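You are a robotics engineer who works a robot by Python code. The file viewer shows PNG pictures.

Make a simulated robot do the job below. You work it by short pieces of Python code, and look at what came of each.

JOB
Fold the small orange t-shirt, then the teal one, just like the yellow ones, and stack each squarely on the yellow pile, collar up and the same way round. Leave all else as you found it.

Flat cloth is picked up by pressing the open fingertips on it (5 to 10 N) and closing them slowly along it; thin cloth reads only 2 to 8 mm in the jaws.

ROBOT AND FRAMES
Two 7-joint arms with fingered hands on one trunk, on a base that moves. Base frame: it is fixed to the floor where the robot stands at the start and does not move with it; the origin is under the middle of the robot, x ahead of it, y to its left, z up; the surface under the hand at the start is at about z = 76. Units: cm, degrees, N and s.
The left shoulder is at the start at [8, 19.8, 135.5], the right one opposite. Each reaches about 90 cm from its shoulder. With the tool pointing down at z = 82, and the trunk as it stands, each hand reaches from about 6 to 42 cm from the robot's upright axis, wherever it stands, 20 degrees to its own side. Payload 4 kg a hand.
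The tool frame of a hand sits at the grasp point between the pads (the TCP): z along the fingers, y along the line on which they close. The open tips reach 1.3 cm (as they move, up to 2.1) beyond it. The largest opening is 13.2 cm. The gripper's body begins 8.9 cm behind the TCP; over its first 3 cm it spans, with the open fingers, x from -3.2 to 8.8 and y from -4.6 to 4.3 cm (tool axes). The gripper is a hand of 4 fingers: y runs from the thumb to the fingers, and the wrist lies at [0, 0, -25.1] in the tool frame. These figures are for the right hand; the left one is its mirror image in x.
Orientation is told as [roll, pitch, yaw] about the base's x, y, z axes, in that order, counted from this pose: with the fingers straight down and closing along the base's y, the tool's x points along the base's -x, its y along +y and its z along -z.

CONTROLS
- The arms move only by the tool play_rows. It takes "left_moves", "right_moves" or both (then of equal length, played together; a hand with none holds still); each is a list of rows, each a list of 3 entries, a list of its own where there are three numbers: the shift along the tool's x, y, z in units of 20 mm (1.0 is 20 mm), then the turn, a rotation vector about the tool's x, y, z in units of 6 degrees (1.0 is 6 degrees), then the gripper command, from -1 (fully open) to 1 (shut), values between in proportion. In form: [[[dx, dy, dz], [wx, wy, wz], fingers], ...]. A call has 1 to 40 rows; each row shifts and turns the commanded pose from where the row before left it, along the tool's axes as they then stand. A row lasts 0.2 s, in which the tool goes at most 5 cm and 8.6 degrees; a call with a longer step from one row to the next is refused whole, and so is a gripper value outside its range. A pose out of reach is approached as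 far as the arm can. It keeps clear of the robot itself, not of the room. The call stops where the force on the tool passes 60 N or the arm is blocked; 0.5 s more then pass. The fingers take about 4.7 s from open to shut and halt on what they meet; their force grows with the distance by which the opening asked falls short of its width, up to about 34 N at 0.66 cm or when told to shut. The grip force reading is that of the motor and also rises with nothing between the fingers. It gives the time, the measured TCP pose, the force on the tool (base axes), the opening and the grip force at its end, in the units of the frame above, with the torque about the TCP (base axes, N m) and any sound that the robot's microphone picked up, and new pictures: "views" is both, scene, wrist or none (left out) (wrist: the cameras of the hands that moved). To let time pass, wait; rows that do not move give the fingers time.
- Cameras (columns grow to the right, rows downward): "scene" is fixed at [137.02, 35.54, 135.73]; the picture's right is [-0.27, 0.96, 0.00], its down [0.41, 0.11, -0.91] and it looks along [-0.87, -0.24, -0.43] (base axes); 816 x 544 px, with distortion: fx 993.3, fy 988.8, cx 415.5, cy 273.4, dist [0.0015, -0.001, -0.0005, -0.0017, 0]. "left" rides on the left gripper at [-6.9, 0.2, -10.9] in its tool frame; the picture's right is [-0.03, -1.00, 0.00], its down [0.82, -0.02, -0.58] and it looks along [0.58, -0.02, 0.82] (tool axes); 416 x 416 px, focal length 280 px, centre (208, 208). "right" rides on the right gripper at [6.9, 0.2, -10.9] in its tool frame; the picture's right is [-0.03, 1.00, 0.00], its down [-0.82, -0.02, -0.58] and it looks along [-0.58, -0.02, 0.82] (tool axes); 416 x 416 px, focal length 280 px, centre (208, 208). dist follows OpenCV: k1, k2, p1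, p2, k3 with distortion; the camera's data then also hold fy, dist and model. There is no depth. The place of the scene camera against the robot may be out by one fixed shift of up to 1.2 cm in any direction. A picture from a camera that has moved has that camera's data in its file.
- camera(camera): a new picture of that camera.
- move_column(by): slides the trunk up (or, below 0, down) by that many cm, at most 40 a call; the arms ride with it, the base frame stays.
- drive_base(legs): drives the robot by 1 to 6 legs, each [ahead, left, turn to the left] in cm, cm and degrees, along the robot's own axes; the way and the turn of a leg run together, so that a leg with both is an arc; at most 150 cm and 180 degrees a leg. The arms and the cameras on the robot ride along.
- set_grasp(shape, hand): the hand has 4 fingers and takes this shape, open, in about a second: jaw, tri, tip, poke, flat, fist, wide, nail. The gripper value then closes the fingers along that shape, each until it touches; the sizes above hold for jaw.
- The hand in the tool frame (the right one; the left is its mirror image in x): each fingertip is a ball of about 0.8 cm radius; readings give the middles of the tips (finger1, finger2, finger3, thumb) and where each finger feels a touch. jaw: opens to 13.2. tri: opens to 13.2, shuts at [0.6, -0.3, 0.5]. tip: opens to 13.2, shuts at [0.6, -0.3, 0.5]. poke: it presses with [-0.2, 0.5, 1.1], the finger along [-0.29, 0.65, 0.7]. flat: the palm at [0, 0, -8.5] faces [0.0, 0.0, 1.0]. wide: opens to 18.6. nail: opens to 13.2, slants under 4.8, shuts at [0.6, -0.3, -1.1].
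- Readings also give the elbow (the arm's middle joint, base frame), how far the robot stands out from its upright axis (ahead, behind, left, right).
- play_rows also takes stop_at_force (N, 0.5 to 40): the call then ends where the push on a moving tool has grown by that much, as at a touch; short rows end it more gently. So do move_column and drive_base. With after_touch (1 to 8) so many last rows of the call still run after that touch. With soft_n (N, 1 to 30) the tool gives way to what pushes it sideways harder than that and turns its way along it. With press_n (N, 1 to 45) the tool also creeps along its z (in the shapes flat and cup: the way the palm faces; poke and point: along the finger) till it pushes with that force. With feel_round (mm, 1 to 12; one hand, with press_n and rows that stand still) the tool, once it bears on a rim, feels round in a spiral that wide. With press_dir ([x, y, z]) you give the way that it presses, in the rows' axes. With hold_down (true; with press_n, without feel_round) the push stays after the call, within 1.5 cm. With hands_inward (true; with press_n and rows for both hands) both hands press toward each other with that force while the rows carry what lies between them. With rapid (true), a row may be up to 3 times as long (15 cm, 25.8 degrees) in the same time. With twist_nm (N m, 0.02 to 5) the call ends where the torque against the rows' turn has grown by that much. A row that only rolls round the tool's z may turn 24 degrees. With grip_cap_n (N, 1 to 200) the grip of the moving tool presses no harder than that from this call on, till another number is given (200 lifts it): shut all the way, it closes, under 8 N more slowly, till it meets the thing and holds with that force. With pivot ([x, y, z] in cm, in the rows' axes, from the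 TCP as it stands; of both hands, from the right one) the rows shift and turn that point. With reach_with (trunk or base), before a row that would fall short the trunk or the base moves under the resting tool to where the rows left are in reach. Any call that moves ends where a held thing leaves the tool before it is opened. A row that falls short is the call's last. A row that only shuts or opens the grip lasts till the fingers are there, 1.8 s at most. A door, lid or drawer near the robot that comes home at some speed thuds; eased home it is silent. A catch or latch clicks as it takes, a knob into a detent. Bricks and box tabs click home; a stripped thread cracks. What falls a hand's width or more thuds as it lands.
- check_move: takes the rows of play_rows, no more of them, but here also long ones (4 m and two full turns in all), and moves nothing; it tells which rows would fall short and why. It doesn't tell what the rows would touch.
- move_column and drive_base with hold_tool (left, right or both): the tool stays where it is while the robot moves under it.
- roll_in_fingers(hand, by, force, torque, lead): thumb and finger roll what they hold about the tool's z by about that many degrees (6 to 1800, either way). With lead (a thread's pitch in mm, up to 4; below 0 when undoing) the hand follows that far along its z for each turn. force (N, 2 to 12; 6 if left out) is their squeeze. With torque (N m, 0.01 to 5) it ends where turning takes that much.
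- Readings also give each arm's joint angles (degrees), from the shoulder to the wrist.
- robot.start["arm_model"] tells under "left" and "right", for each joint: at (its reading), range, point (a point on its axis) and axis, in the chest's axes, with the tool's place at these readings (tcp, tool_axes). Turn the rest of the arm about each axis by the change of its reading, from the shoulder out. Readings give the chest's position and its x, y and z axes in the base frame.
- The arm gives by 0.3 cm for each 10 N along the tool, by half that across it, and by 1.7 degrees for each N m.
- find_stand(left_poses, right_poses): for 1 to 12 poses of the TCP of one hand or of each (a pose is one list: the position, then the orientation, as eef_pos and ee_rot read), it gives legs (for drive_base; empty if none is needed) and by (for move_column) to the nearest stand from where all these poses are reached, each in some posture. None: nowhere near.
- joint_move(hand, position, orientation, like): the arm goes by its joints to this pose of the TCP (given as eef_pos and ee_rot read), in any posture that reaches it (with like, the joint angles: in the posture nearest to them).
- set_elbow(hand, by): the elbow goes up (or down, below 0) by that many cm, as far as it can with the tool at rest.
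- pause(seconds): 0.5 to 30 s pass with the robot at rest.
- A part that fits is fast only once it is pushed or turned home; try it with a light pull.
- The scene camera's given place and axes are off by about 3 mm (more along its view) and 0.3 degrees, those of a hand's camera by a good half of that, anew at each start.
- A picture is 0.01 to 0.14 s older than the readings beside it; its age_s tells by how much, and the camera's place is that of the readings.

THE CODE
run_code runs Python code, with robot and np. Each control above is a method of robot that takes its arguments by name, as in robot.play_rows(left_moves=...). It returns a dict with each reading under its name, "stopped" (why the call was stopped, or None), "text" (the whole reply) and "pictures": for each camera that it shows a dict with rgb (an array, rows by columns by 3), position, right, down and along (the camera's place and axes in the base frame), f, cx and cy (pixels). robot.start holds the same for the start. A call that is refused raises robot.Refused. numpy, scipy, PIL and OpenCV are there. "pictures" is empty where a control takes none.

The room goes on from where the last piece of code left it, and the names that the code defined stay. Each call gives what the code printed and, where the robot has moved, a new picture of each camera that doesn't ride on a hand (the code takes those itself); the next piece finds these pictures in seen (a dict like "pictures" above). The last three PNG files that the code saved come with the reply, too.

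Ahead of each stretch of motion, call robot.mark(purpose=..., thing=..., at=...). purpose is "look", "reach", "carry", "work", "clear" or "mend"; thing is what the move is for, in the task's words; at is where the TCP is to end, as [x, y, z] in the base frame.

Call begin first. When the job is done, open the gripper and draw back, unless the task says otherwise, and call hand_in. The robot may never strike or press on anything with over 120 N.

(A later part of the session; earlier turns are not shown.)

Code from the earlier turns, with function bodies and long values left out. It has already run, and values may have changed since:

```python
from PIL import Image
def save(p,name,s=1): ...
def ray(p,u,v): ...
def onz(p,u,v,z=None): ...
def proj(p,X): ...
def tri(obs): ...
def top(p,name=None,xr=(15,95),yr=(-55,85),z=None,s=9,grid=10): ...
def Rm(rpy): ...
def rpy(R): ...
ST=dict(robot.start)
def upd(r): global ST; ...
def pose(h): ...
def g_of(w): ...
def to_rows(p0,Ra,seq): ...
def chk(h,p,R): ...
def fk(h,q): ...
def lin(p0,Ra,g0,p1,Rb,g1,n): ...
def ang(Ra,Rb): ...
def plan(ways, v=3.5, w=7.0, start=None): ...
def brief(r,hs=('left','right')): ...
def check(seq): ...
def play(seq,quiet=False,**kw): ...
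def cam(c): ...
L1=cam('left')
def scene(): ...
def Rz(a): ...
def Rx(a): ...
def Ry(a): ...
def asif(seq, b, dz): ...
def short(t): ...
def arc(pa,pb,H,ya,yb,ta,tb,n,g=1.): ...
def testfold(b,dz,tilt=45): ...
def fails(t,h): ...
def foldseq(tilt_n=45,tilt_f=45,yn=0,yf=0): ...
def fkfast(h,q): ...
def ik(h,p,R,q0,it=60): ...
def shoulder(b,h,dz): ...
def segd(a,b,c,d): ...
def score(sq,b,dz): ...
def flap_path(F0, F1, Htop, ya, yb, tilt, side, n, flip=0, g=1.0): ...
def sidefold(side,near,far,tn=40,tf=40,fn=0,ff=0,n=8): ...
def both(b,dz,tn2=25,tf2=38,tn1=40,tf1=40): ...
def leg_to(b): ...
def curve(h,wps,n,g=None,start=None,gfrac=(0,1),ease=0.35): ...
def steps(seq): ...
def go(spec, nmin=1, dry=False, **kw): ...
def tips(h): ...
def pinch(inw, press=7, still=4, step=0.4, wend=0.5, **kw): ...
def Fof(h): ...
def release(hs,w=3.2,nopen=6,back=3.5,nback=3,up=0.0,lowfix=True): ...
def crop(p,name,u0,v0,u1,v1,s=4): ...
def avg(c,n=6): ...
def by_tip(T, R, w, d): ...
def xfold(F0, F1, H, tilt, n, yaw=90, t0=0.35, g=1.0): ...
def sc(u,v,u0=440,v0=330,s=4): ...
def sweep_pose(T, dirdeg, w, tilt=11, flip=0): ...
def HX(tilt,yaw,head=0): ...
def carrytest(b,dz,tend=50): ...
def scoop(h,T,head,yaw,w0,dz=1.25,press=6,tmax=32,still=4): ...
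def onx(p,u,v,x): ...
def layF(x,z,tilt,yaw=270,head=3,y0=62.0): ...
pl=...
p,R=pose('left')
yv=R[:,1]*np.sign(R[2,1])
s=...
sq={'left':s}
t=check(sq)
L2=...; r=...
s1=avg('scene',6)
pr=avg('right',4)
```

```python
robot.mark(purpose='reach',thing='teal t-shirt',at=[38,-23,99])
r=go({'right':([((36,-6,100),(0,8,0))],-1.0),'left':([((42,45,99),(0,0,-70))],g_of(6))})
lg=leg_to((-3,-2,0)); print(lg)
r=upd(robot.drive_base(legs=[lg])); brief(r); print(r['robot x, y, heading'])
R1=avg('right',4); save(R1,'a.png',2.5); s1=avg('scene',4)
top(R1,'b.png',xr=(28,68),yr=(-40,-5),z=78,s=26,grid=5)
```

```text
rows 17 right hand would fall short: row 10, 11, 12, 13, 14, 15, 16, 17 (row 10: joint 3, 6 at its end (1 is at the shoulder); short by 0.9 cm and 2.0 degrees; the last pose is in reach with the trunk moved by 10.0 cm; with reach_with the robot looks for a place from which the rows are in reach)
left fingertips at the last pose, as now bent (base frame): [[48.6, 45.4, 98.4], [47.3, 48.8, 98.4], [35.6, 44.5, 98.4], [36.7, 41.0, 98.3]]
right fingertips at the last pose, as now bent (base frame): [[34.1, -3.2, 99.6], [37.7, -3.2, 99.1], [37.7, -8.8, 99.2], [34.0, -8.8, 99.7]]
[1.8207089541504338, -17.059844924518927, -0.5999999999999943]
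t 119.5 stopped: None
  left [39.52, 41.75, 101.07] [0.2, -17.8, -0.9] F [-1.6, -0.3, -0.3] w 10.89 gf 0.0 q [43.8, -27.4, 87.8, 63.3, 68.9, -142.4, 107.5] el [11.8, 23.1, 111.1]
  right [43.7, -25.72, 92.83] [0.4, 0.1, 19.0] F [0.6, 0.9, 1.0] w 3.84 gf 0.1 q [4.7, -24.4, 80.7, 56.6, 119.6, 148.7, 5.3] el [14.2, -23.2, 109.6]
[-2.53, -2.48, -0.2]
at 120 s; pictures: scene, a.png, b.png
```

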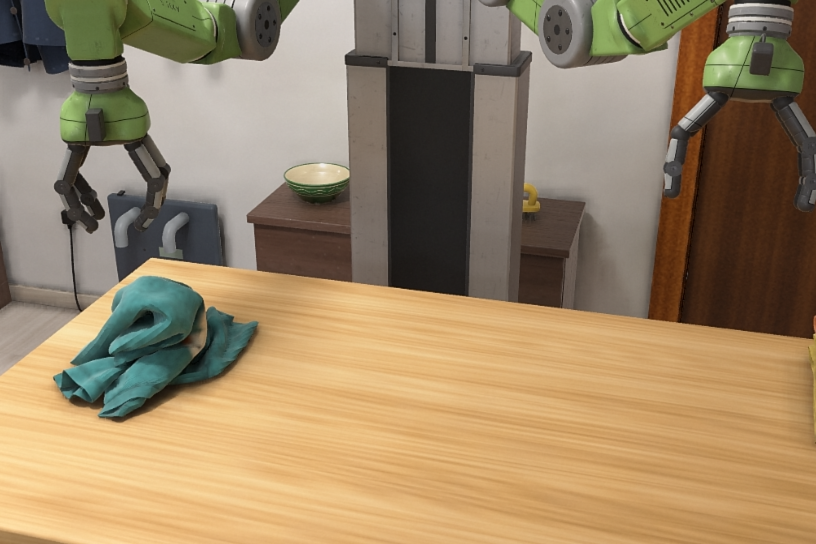

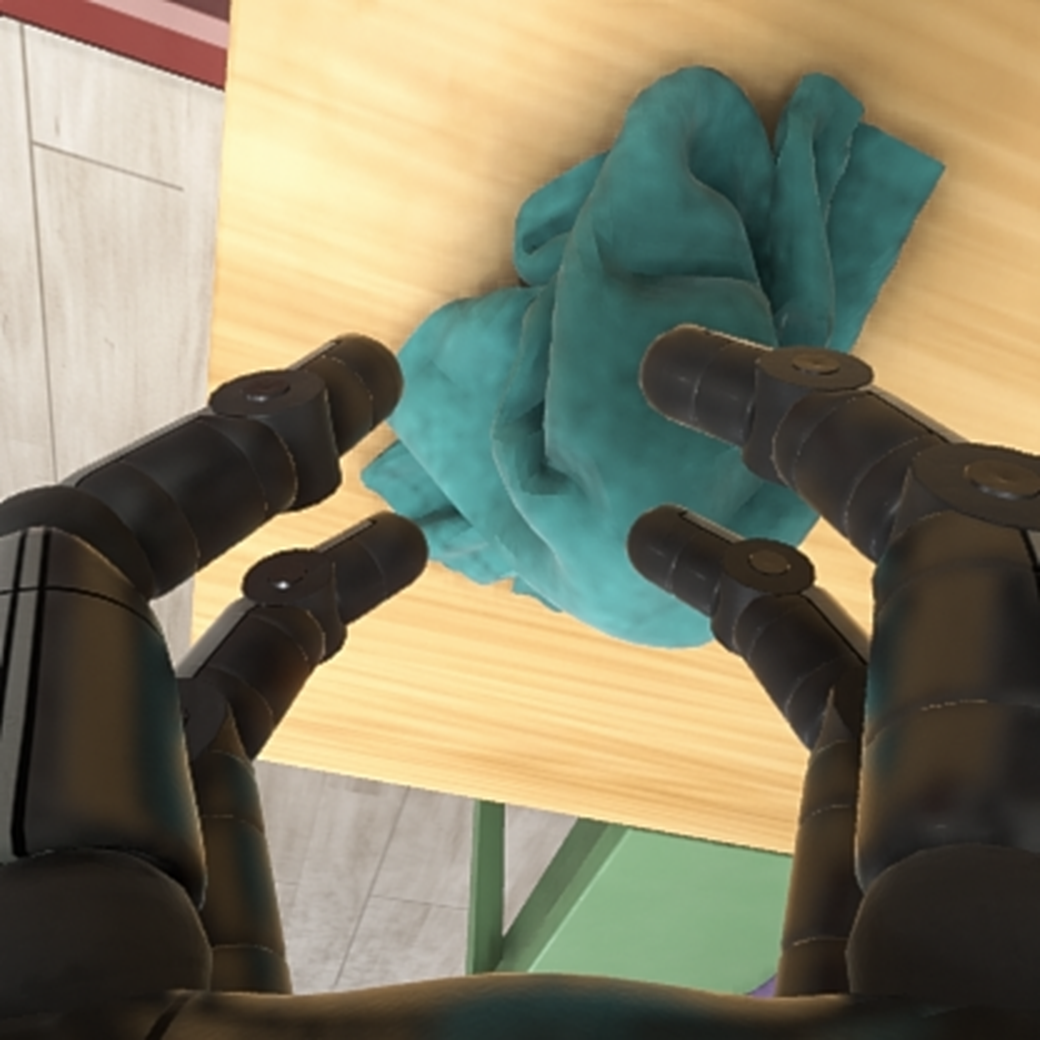

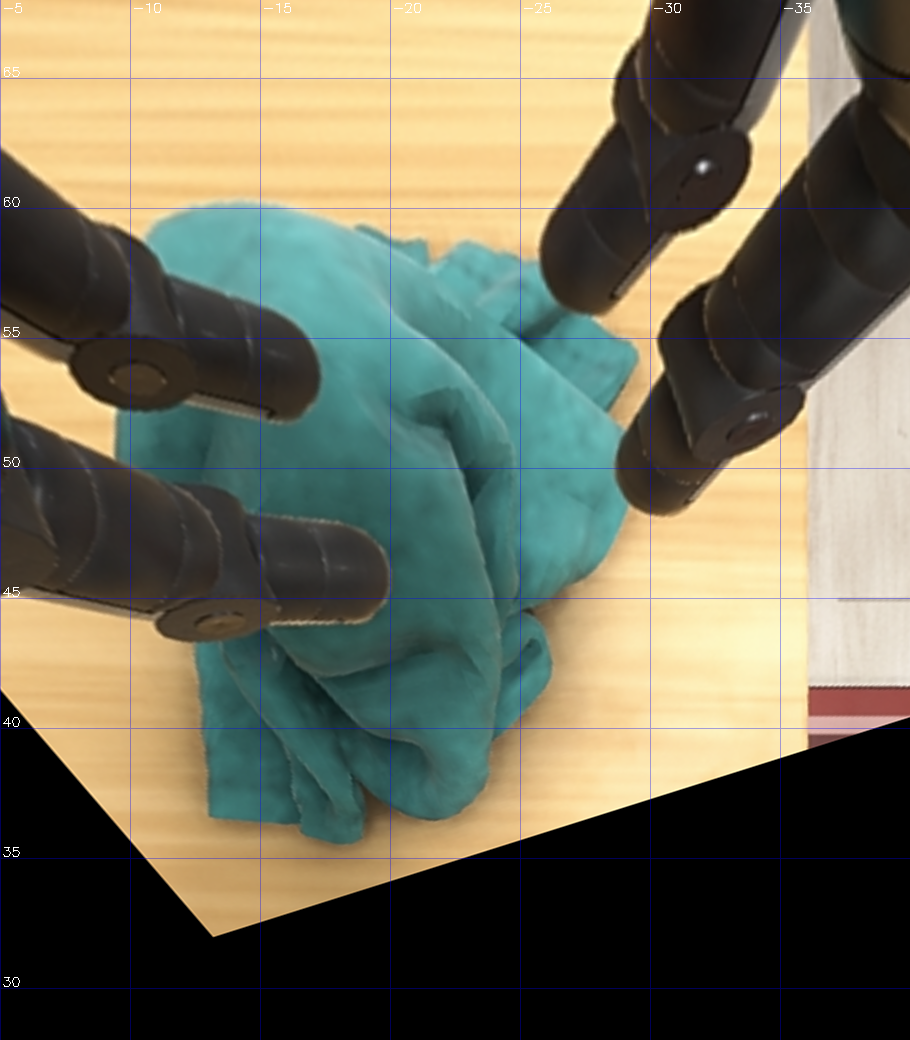

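```python
def sc2(u,v): return (s1,40+u/5,260+v/5)
print('A corner',tri([sc2(68,590),(R1,145,191)]))
print('A right end',tri([sc2(258,712),(R1,195,233)]))
print('B left end',tri([sc2(292,778),(R1,206,236)]))
print('C corner',tri([sc2(1092,310),(R1,378,66)]))
print('D point',tri([sc2(152,515),(R1,159,143)]))
for n,(u,v) in dict(A_top=(120,552),A_low=(145,695),A_r=(258,712),A_mid=(230,570),B_l=(292,778),B_m=(415,782),B_r=(530,692),B_mid=(450,620)).items():
    print(n,[onz(*sc2(u,v),z).round(1).tolist() for z in (76.5,78,79.5)])
print('dome',tri([sc2(800,185),(R1,275,259)]))
```

```text
A corner (array([ 55.24547183, -29.5930475 ,  77.04322918]), [0.18394156068581816, 0.18394156068582249])
A right end (array([ 59.08917086, -22.48356861,  77.40702261]), [0.012614554357450857, 0.012614554357446274])
B left end (array([ 59.99631748, -20.98729219,  76.54630495]), [0.21683269780735942, 0.2168326978073466])
C corner (array([ 36.67549238, -12.76494819,  77.28400271]), [0.1707677288665256, 0.17076772886653607])
D point (array([ 50.13360543, -29.98202375,  75.99691445]), [0.9771176954988577, 0.9771176954988574])
A_top [[52.7, -30.3, 76.5], [54.8, -28.6, 78.0], [57.0, -26.9, 79.5]]
A_low [[57.9, -26.2, 76.5], [59.9, -24.6, 78.0], [62.0, -23.0, 79.5]]
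A_r [[57.9, -23.4, 76.5], [59.9, -21.9, 78.0], [61.9, -20.4, 79.5]]
A_mid [[52.7, -27.4, 76.5], [54.9, -25.8, 78.0], [57.0, -24.2, 79.5]]
B_l [[60.0, -21.3, 76.5], [62.0, -19.8, 78.0], [63.9, -18.4, 79.5]]
B_m [[59.4, -18.6, 76.5], [61.4, -17.3, 78.0], [63.4, -15.9, 79.5]]
B_r [[55.5, -18.1, 76.5], [57.6, -16.7, 78.0], [59.7, -15.4, 79.5]]
B_mid [[53.3, -21.4, 76.5], [55.4, -19.9, 78.0], [57.6, -18.5, 79.5]]
dome (array([ 51.10867204, -15.12488389,  86.84328521]), [2.1724019955529537, 2.1724019955529457])
at 120 s; pictures: none, as the robot has not moved
```

```python
for b,dz in [((-1,-4,-20),0),((-1,-4,-20),-3),((-2.5,-2.5,-20),-4),((-1,-4,-25),-3)]:
    L=[((55,0,96),(0,0,-60)),((56.4,-18.8,86),(0,0,-90)),((56.4,-18.8,77.5),(0,0,-90)),((57,-7,89),(0,0,-60)),((57,-7,89),(0,0,-60)),((57,-7,89),(0,0,-60))]
    Rr=[((42,-38,93),(0,0,20)),((42,-38,93),(0,0,20)),((42,-38,93),(0,0,20)),((45,-35,93),(0,0,40)),((54.6,-24.8,86),(0,0,60)),((54.6,-24.8,77.5),(0,0,60))]
    sq={'left':[(np.array(p,float),Rm(o),0) for p,o in L],'right':[(np.array(p,float),Rm(o),0) for p,o in Rr]}
    t=check(asif(sq,b,dz)); print(b,dz,fails(t,'left'),fails(t,'right'))
def inbase(p,b):
    q=dict(p); M=Rz(-b[2]); q['position']=M@(np.array(p['position'])-[b[0],b[1],0])
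    for k in ('right','down','along'): q[k]=M@np.array(p[k])
    return q
for z in (15,25,35): print(z,onz(inbase(L2,(-4.9,15.1,0.6)),266,272,z).round(0),onz(inbase(L2,(-4.9,15.1,0.6)),292,308,z).round(0),onz(inbase(L1,(0,-0.4,0)),303,285,z).round(0),onz(inbase(L1,(0,-0.4,0)),330,313,z).round(0))
```

```text
(-1, -4, -20) 0 ([], '') ([], '')
(-1, -4, -20) -3 ([], '') ([], '')
(-2.5, -2.5, -20) -4 ([], '') ([], '')
(-1, -4, -25) -3 ([], '') ([], '')
15 [-12.  20.  15.] [-29.   8.  15.] [-17.  19.  15.] [-30.   6.  15.]
25 [-6. 22. 25.] [-21.  12.  25.] [-11.  23.  25.] [-23.  12.  25.]
35 [-0. 25. 35.] [-14.  15.  35.] [-5. 28. 35.] [-16.  17.  35.]
at 120 s; pictures: scene
```

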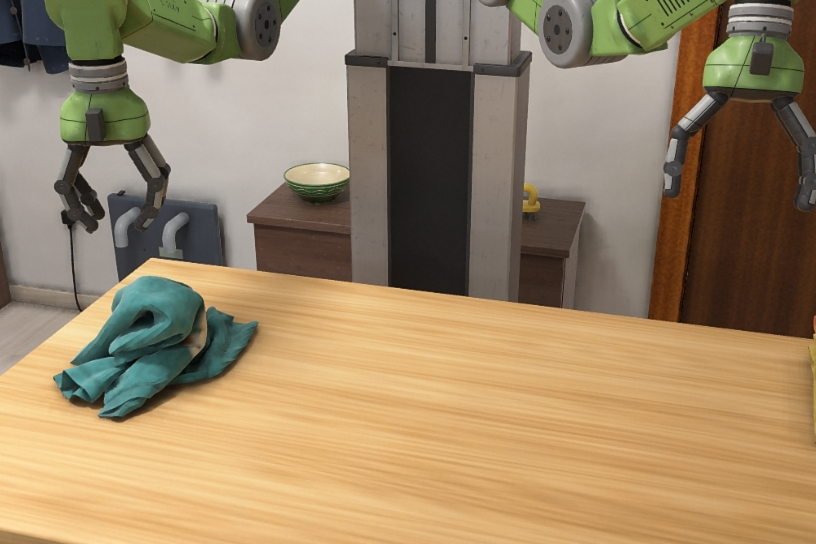

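```python
robot.mark(purpose='reach',thing='teal t-shirt, first sleeve',at=[56.4,-18.8,77.8])
r=upd(robot.drive_base(legs=[leg_to((-1,-4,-20))])); brief(r); print(r['robot x, y, heading'])
r=go({'left':([((58,0,97),(0,-5,-60)),((60,-17.5,91),(0,0,-90))],g_of(3.8))})
if r:
    pl=avg('left',3); save(pl,'a.png',2.5); s1=avg('scene',3); crop(s1,'c.png',40,200,280,430,4)
    top(pl,'b.png',xr=(45,70),yr=(-35,-8),z=77.7,s=36,grid=5)
```

```text
t 121.2 stopped: None
  left [53.45, 23.84, 101.0] [0.1, -17.8, -20.4] F [-0.5, -0.5, -0.4] w 10.89 gf 0.0 q [43.8, -27.4, 87.8, 63.3, 68.9, -142.4, 107.5] el [21.0, 15.3, 111.1]
  right [34.85, -41.17, 92.91] [0.3, 0.1, -0.6] F [0.7, 0.9, 0.9] w 3.84 gf 0.0 q [4.7, -24.5, 80.7, 56.6, 119.6, 148.7, 5.3] el [7.9, -29.1, 109.6]
[-1.19, -4.1, -19.5]
t 124.2 stopped: None
  left [59.95, -17.73, 90.99] [0.0, 0.3, -89.8] F [0.1, 0.7, -0.6] w 3.66 gf 0.1 q [-12.4, 26.5, 43.5, 32.2, 45.4, -127.9, 78.2] el [33.8, -1.3, 113.4]
at 124 s; pictures: scene, a.png, c.png, b.png
```

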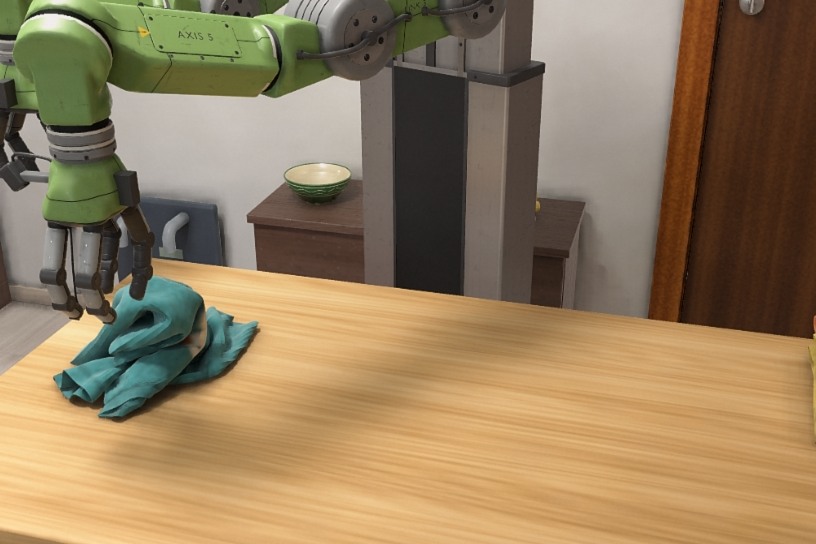

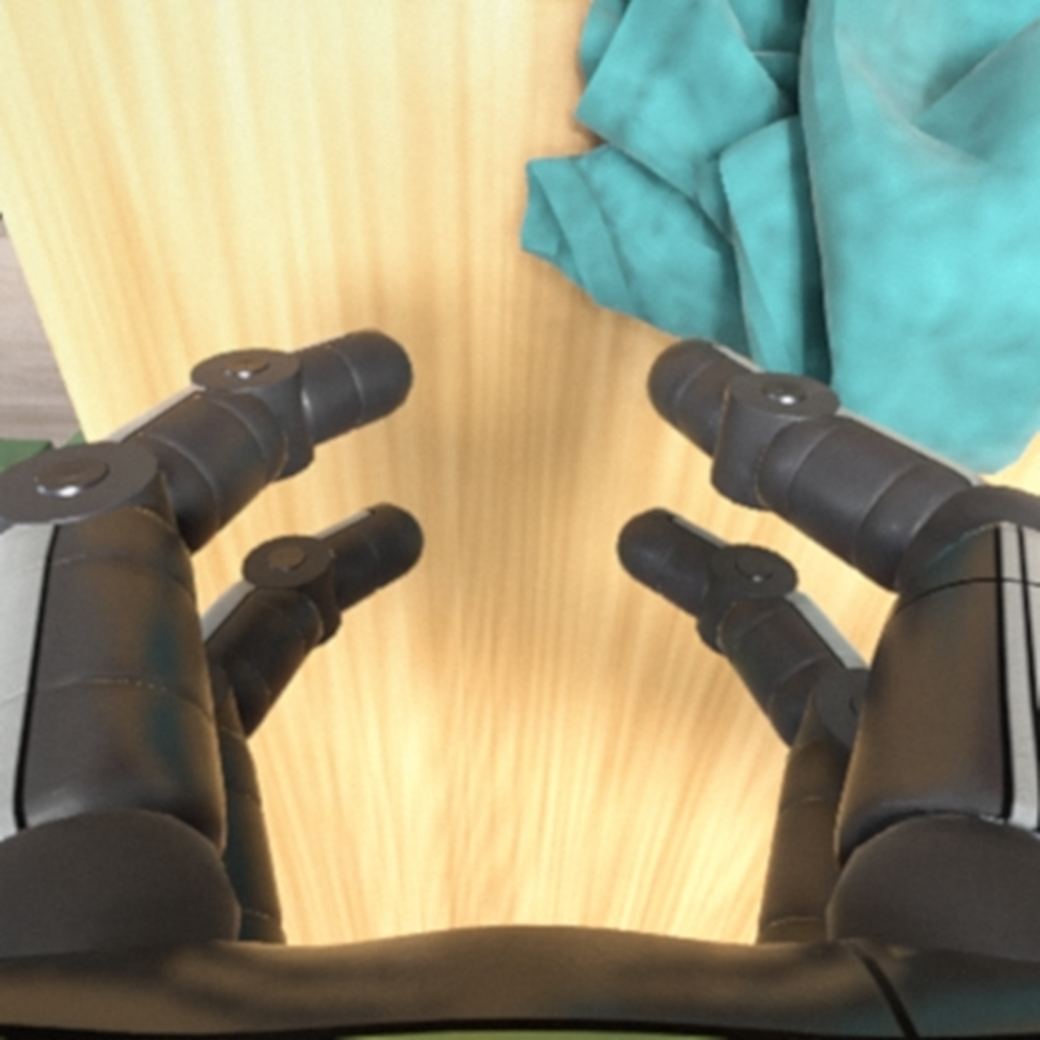

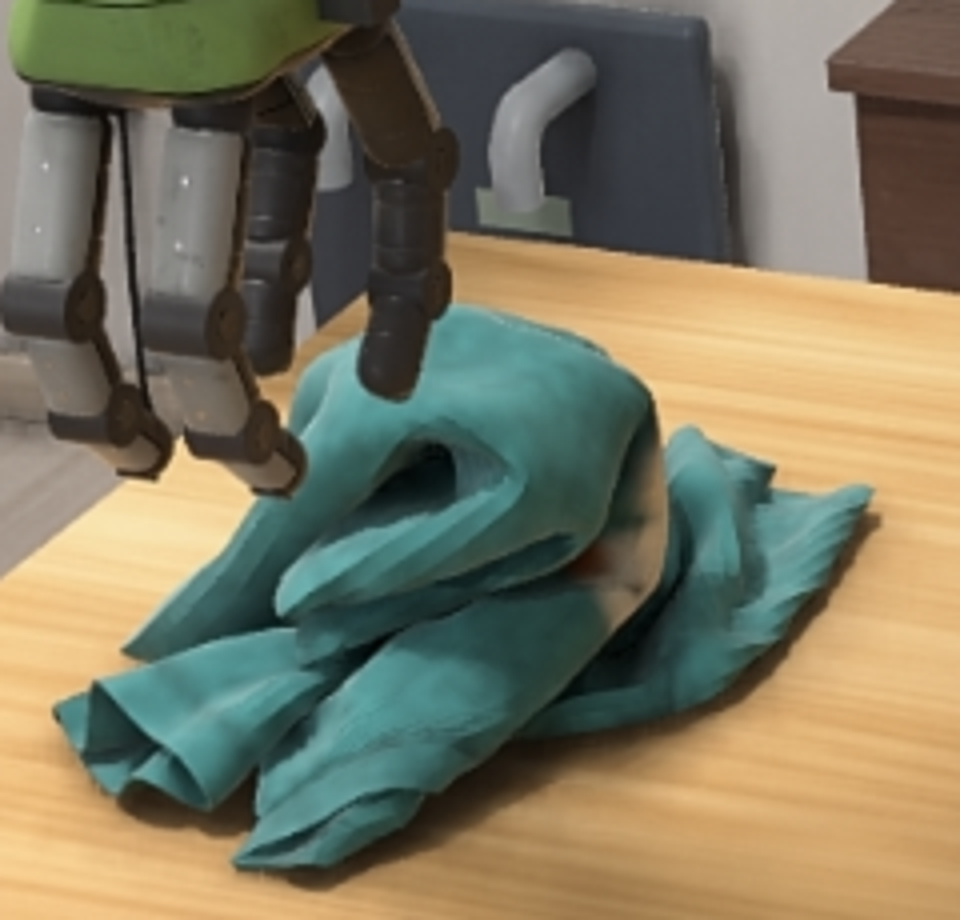

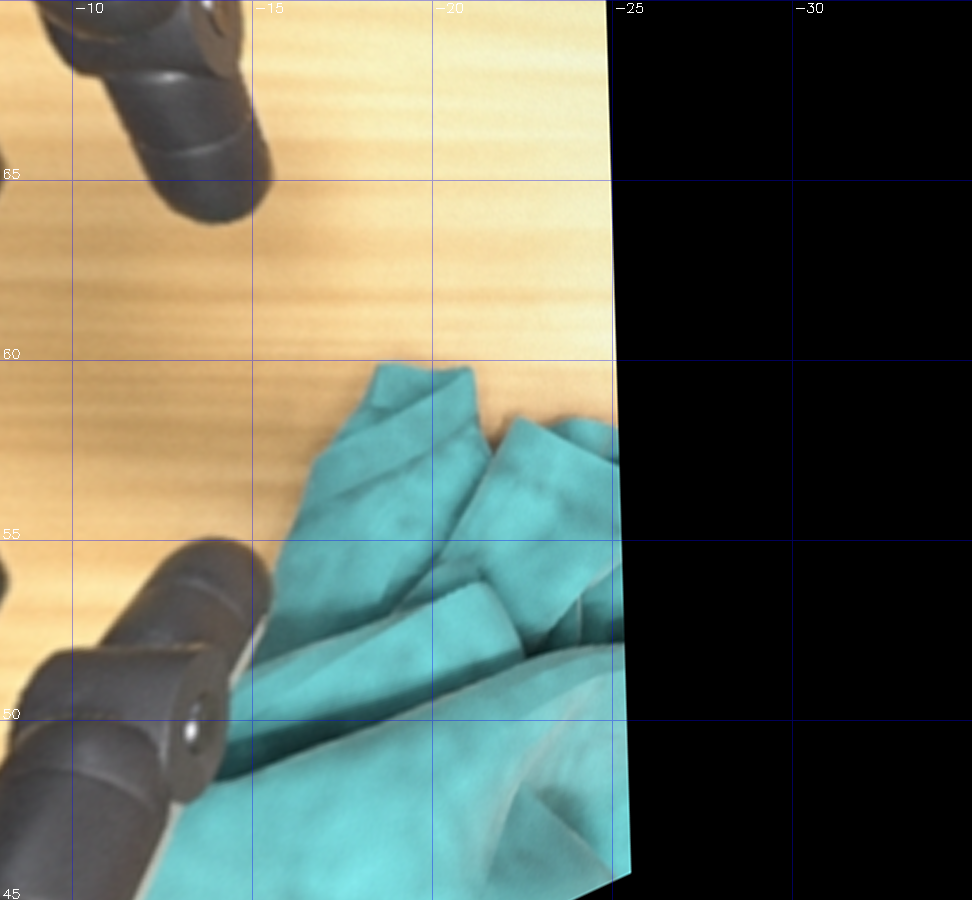

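```python
r=go({'left':([((58.3,-18.8,84),(0,0,-112)),((56.9,-18.35,79.0),None)],g_of(3.3))},nmin=8)
r=pinch({'left':None},press=8,still=8)
pl=cam('left'); save(pl,'a.png',2); print(r['left_fingertips'])
robot.mark(purpose='work',thing='teal t-shirt, spread it out',at=[58,-7,88])
r=go({'left':([((58,-17.5,82),None),((58.5,-7,88),(0,0,-75))],None)},nmin=10)
pl=cam('left'); save(pl,'b.png',2); s1=avg('scene',3); crop(s1,'c.png',20,230,340,450,3.6)
```

```text
t 126.4 stopped: None
  left [56.97, -18.34, 79.0] [0.0, -0.2, -112.3] F [-0.7, -0.7, 1.2] w 3.09 gf 0.0 q [-14.5, 24.4, 28.0, 37.0, 35.0, -108.5, 46.9] el [31.7, -0.9, 108.2]
t 132.3 stopped: None
  left [57.0, -18.42, 77.5] [0.1, -0.5, -112.4] F [-2.4, 0.2, 9.9] w 1.17 gf 34.5 q [-14.4, 26.2, 25.0, 35.6, 33.3, -104.6, 44.8] el [31.9, -1.0, 108.0]
[[-1.75, 0.55, 0.11], [1.73, 0.52, 0.12], [1.82, -0.37, 0.16], [-1.83, -0.74, 0.1]]
t 136.2 stopped: None
  left [58.4, -6.95, 87.68] [0.2, 0.2, -74.8] F [-1.6, -2.1, -1.5] w 1.08 gf 34.4 q [-2.7, 5.5, 57.1, 40.4, 46.2, -129.1, 84.2] el [29.9, 4.8, 109.6]
at 137 s; pictures: scene, a.png, b.png, c.png
```

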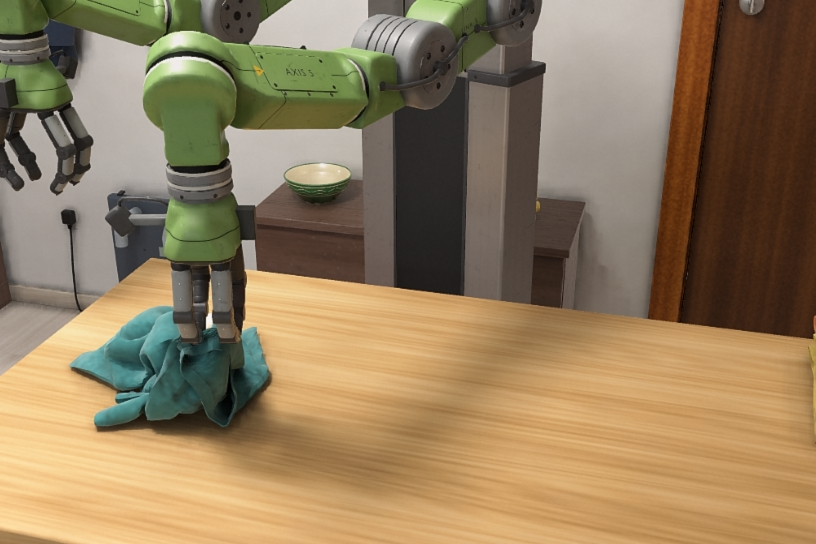

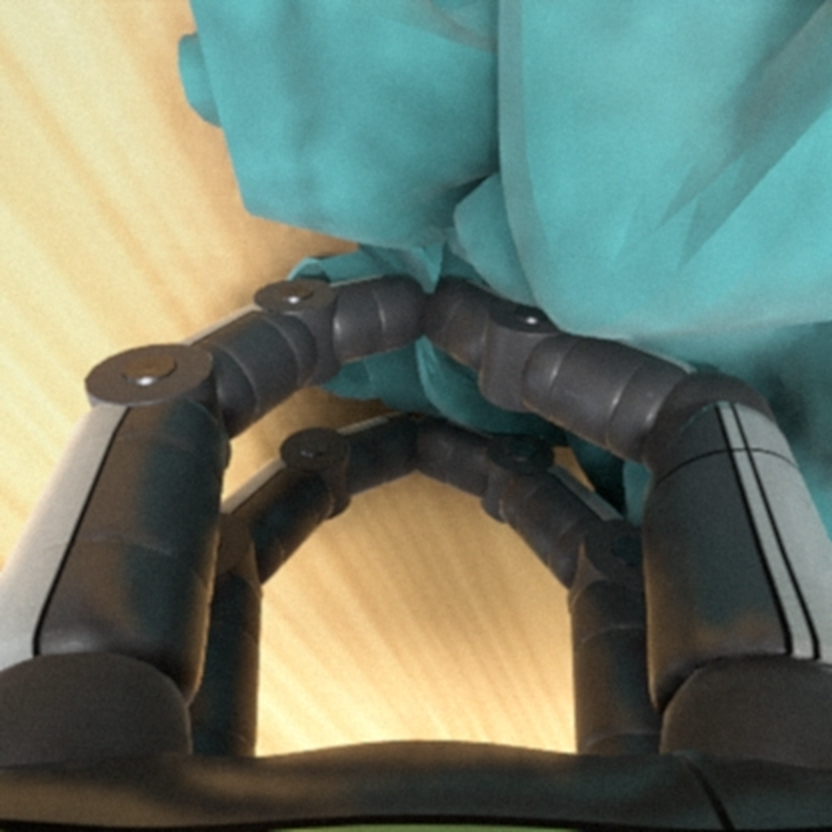

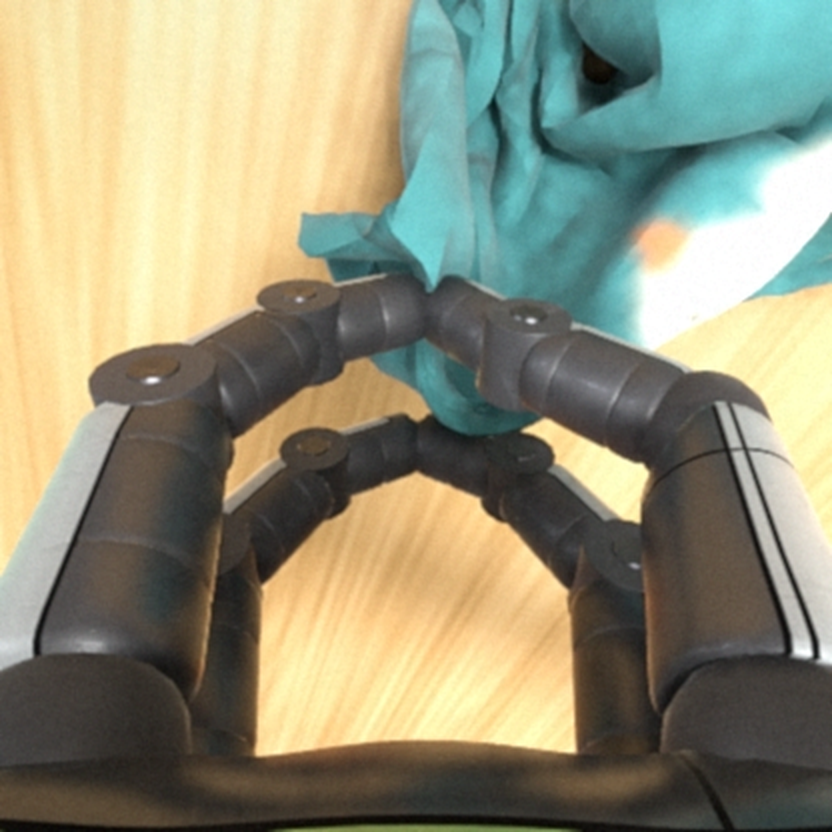

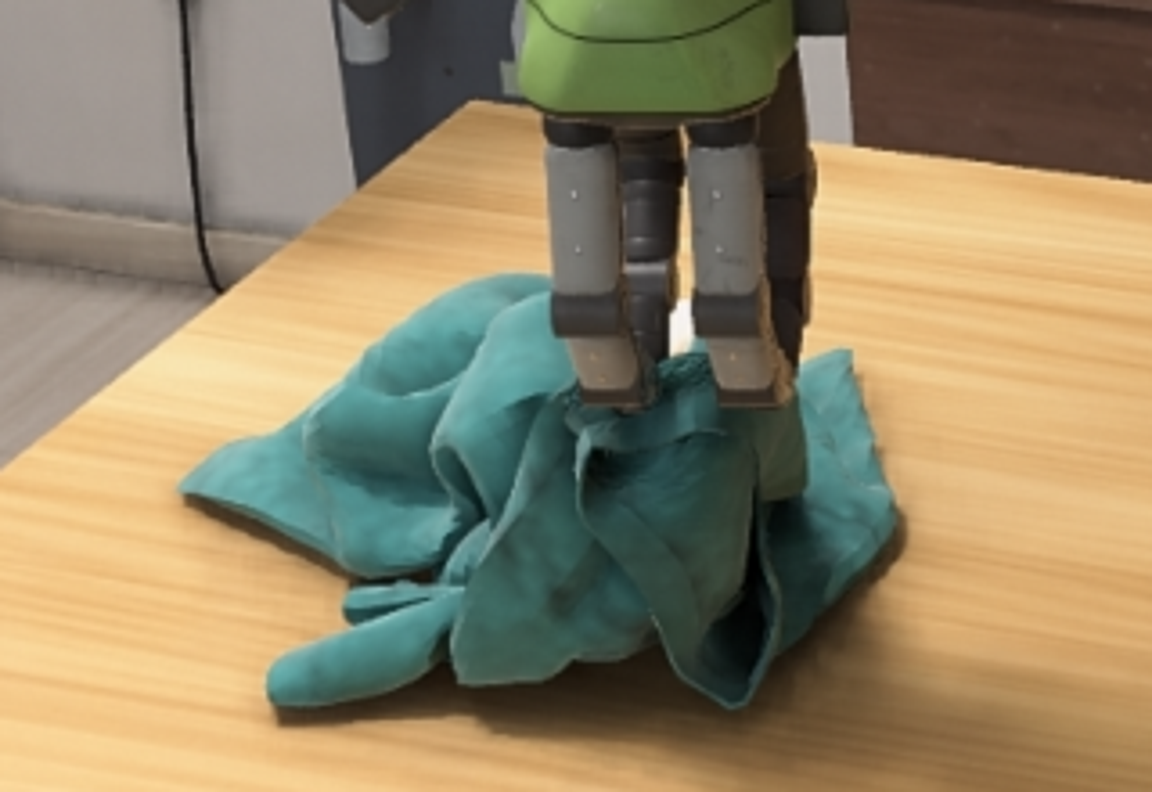

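```python
print(ST['t'], ST['left_eef_pos'])
s1=avg('scene',8); 
im=s1['rgb'][295:440,60:285].astype(float); im=np.clip(im/255*1.35,0,1)**0.8*255
Image.fromarray(im.astype(np.uint8)).resize((225*6,145*6),Image.BICUBIC).save('a.png')
pr=avg('right',4); save(pr,'b.png',2)
top(s1,'c.png',xr=(30,70),yr=(-35,5),z=77,s=22,grid=5)
```

```text
136.2 [58.4, -6.95, 87.68]
at 137 s; pictures: a.png, b.png, c.png
```

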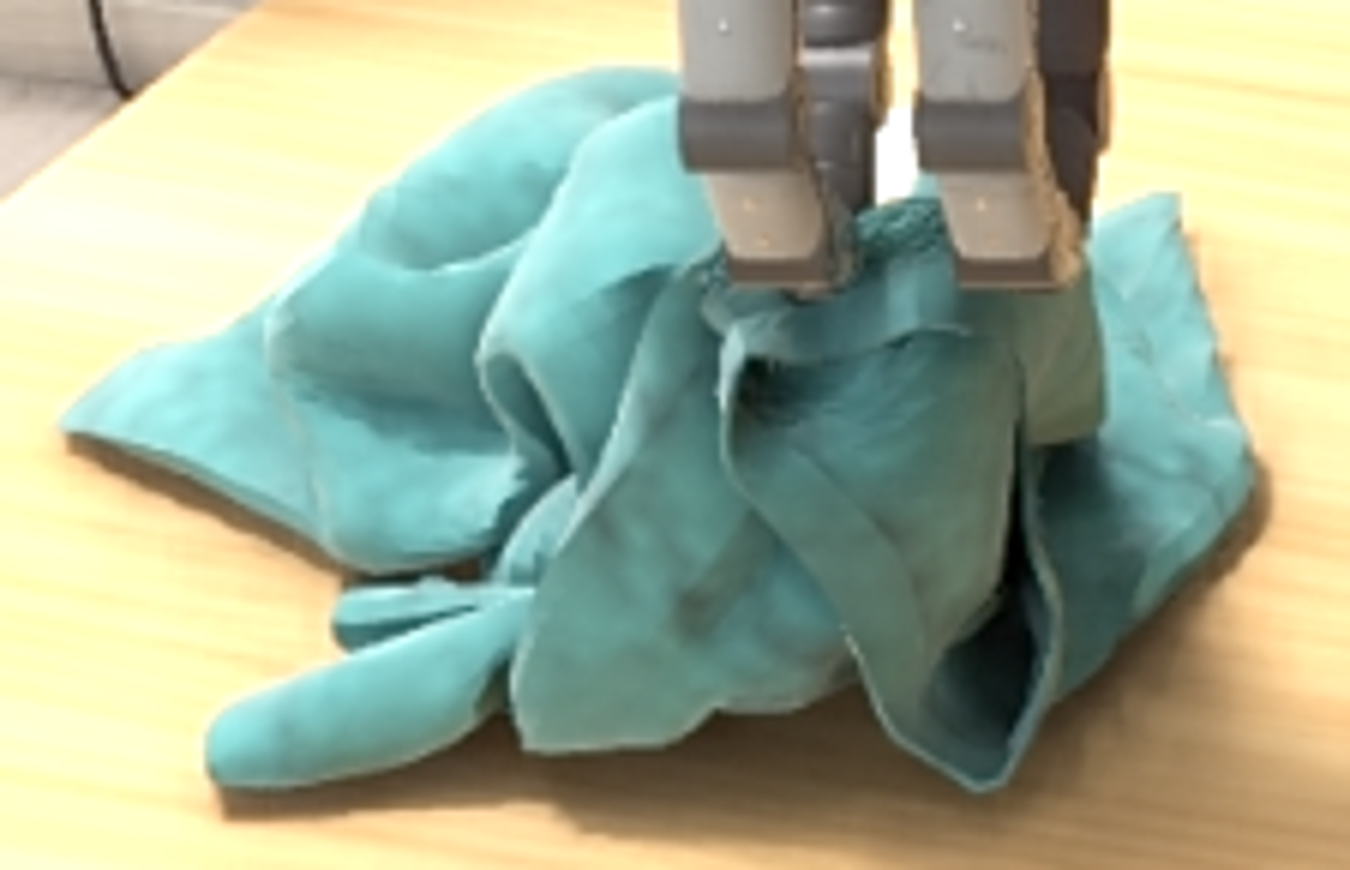

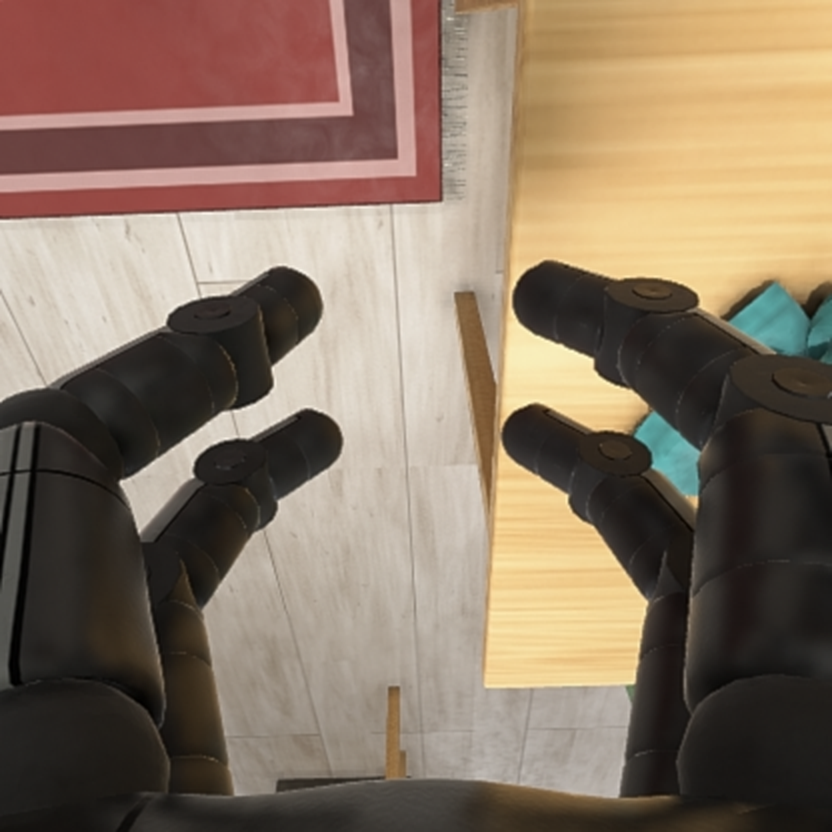

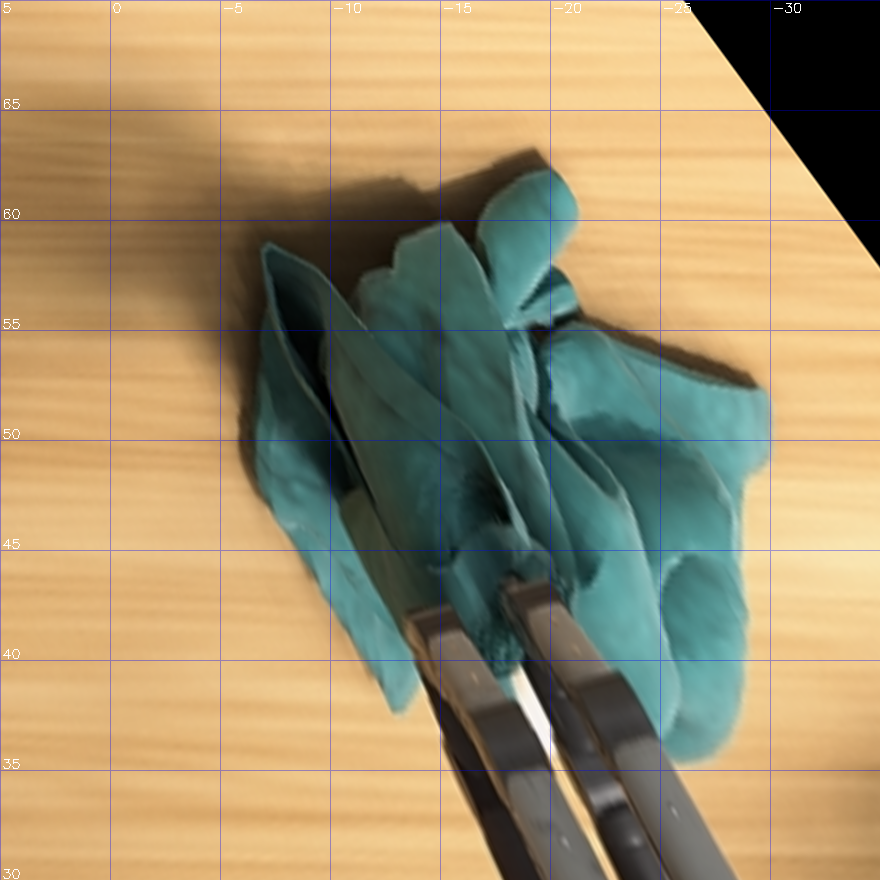

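```python
robot.mark(purpose='work',thing='teal t-shirt, lift to hang out',at=[48,14,115])
r=upd(robot.move_column(by=11)); brief(r)
r=upd(robot.drive_base(legs=[leg_to((-3,0,0))])); brief(r); print(r['robot x, y, heading'])
r=go({'left':([((50,15,108),HX(12,-70)),((48,14,116),HX(25,-80))],None)},nmin=10)
s1=avg('scene',4); pl=cam('left'); save(pl,'a.png',2); crop(s1,'b.png',330,0,690,470,2.4)
```

```text
t 138.8 stopped: None
  left [58.37, -6.89, 98.62] [0.2, 0.3, -74.8] F [-1.1, 0.0, -0.6] w 1.08 gf 34.4 q [-2.7, 5.5, 56.9, 41.2, 46.7, -130.0, 84.8] el [29.9, 4.8, 120.3]
  right [34.85, -41.36, 103.8] [0.4, 0.1, -0.6] F [0.1, 1.1, 0.5] w 3.84 gf 0.0 q [4.8, -25.5, 83.5, 54.8, 119.8, 148.4, 5.5] el [7.8, -29.1, 120.6]
t 140.9 stopped: None
  left [54.55, 15.91, 98.64] [0.2, 0.4, -56.3] F [-1.4, -0.6, 0.1] w 1.05 gf 33.6 q [-2.8, 5.6, 56.9, 41.0, 46.7, -130.1, 84.8] el [23.8, 18.2, 120.3]
  right [43.14, -24.13, 103.78] [0.5, 0.1, 17.9] F [0.9, 1.4, 2.1] w 3.84 gf 0.0 q [4.7, -25.5, 83.6, 54.8, 119.7, 148.6, 5.4] el [13.5, -20.9, 120.6]
[-3.08, -0.35, -1.5]
t 144.2 stopped: None
  left [47.83, 14.25, 116.04] [24.4, -4.2, -81.0] F [-1.5, -0.2, -2.2] w 1.02 gf 34.1 q [-8.1, -29.4, 85.2, 78.7, 51.3, -142.1, 72.7] el [13.2, 18.3, 120.1]
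at 146 s; pictures: scene, a.png, b.png
```

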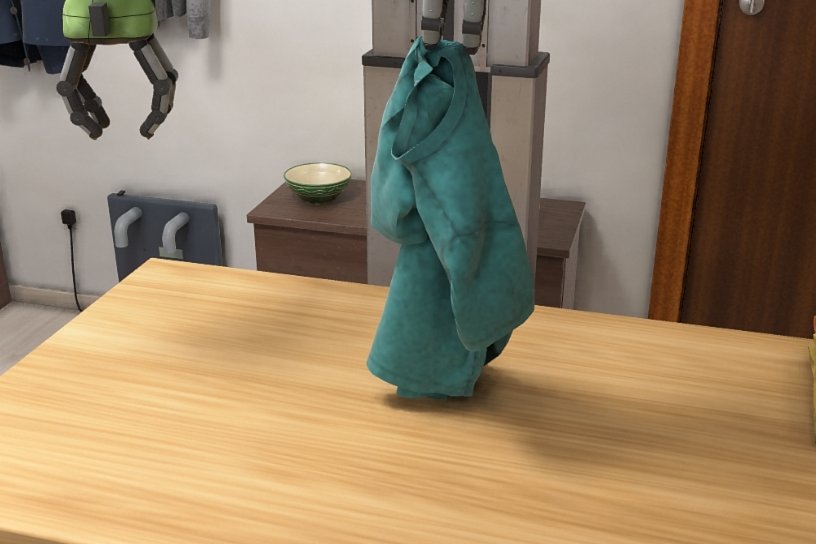

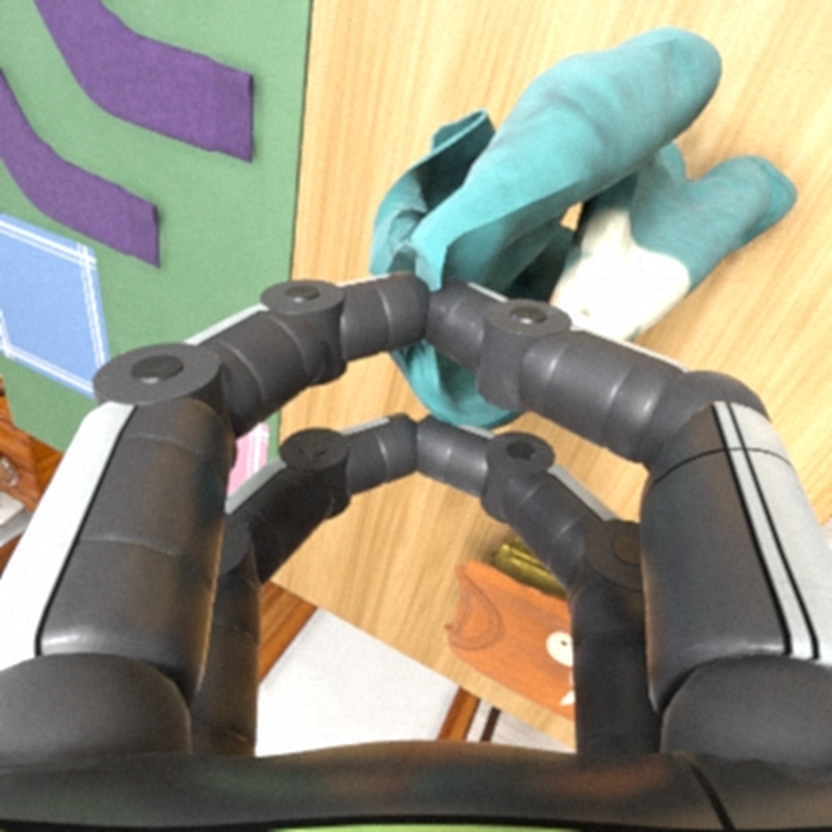

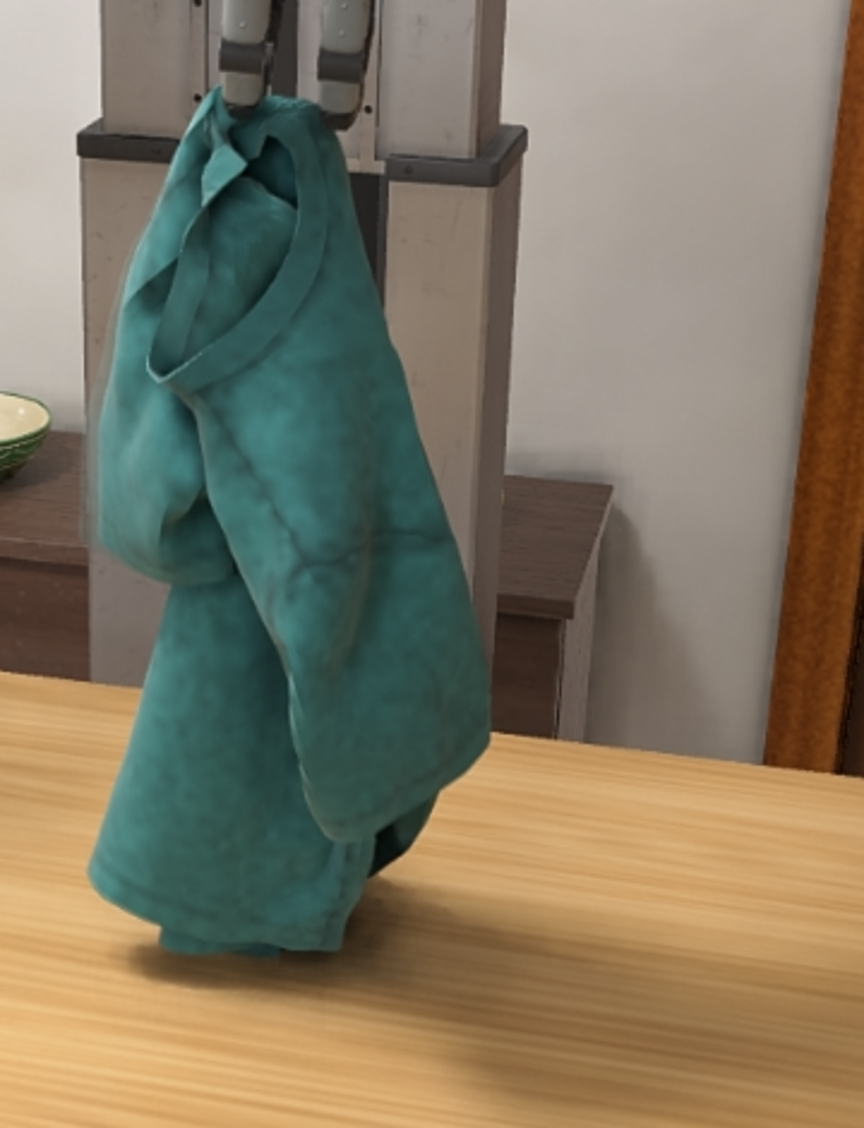

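```python
def chest():
    return np.array(ST['chest position'],float),np.array(ST['chest axes'],float)
def Cmat():
    A=chest()[1]; hd=ST['robot x, y, heading'][2]
    return A if np.abs(A-Rz(hd)).max()<np.abs(A.T-Rz(hd)).max() else A.T
def ikw(h,p,R,q0,it=200):
    c=chest()[0]; A=Cmat(); return ik(h,A.T@(np.array(p,float)-c),A.T@R,q0,it)
def fkw(h,q):
    c=chest()[0]; A=Cmat(); p,R,pts,_=fkfast(h,q); return A@p+c,A@R,pts@A.T+c
RH=np.array([[0,1,0],[0,0,1],[1,0,0]],float)   # columns: tool x up, y ahead, z to the left
print(np.linalg.det(RH),rpy(RH))
Rt=Rz(-15)@Rx(-15)@RH; pt=np.array([46,-13,110.])
q0=np.array(ST['right_joint angles'])
for seed in ([20,-10,40,50,130,-110,0],[20,-10,40,50,130,-110,120],[20,-10,40,50,130,-110,-120]):
    q,e=ikw('right',pt,Rt,seed); print(q.round(0),round(e,2))
q,e=ikw('right',pt,Rt,[20,-10,40,50,130,-110,0])
for t in np.linspace(0,1,9):
    p,R,pts=fkw('right',q0+(q-q0)*t); print(round(t,2),p.round(0),R[:,2].round(2))
print(rpy(Rt))
s1=avg('scene',4); crop(s1,'b.png',350,20,560,410,3)
```

```text
solution.py:74: UserWarning: Gimbal lock detected. Setting third angle to zero since it is not possible to uniquely determine all angles.
1.0 [90. 90.  0.]
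[  24.  -20.   62.   58.  122. -128.   52.] 0.0
[  24.  -11.   42.   74.  125. -130.   59.] 0.01
[  24.  -27.   83.   36.  118. -124.   42.] 0.0
0.0 [ 43. -24. 104.] [-0.    0.01 -1.  ]
0.12 [ 48. -36. 105.] [ 0.22 -0.42 -0.88]
0.25 [ 55. -44. 112.] [ 0.49 -0.66 -0.57]
0.38 [ 61. -45. 120.] [ 0.74 -0.65 -0.16]
0.5 [ 65. -40. 127.] [ 0.9  -0.39  0.19]
0.62 [ 65. -31. 131.] [0.93 0.04 0.38]
0.75 [ 61. -21. 128.] [0.8  0.49 0.34]
0.88 [ 54. -14. 121.] [0.55 0.83 0.1 ]
1.0 [ 46. -13. 110.] [ 0.25  0.93 -0.26]
[   0.   75. -105.]
at 146 s; pictures: b.png
```

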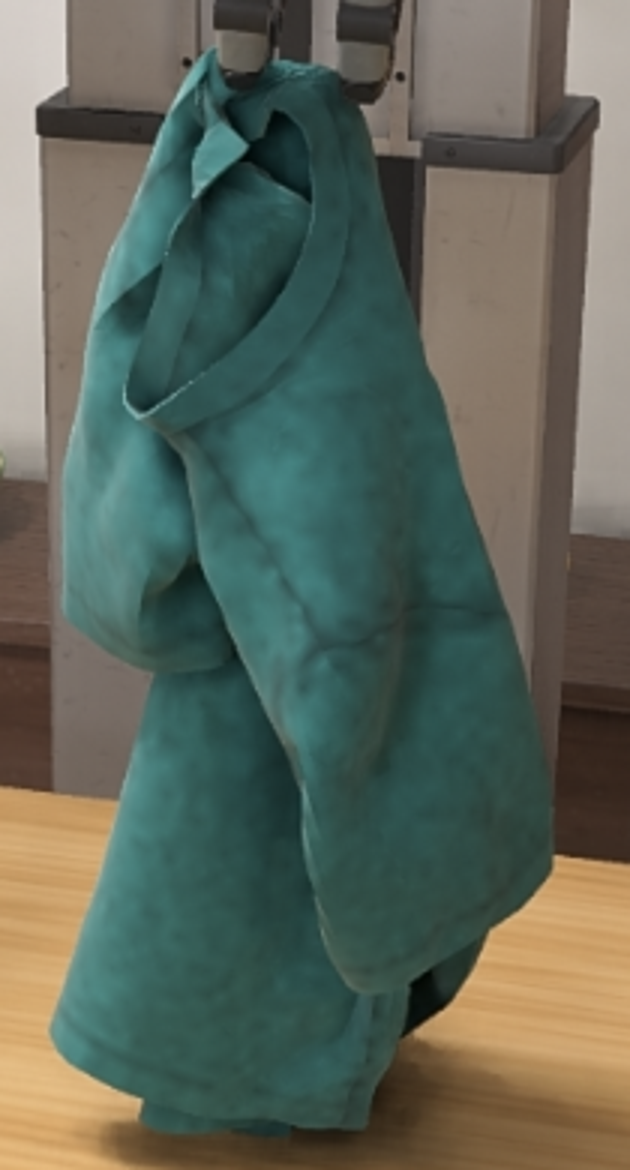

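```python
robot.mark(purpose='reach',thing='teal t-shirt, shoulder',at=[46,6,110])
try:
    r=upd(robot.joint_move(hand='right',position=pt.tolist(),orientation=rpy(Rt).tolist(),like=q.tolist())); brief(r)
    pr=avg('right',3); save(pr,'a.png',2.5)
except robot.Refused as e: print('refused',e)
```

```text
t 151.5 stopped: None
  left [47.9, 14.24, 116.03] [24.8, -4.1, -81.0] F [-1.9, 0.4, -1.0] w 1.02 gf 34.2 q [-8.2, -30.0, 85.7, 78.6, 50.2, -140.8, 71.7] el [13.0, 18.3, 120.2]
  right [45.99, -12.99, 109.99] [0.2, 75.2, -104.6] F [3.7, 1.3, 3.2] w 3.84 gf 0.0 q [23.9, -23.2, 69.1, 50.6, 121.3, -127.1, 48.7] el [11.8, -23.3, 116.7]
at 152 s; pictures: scene, a.png
```

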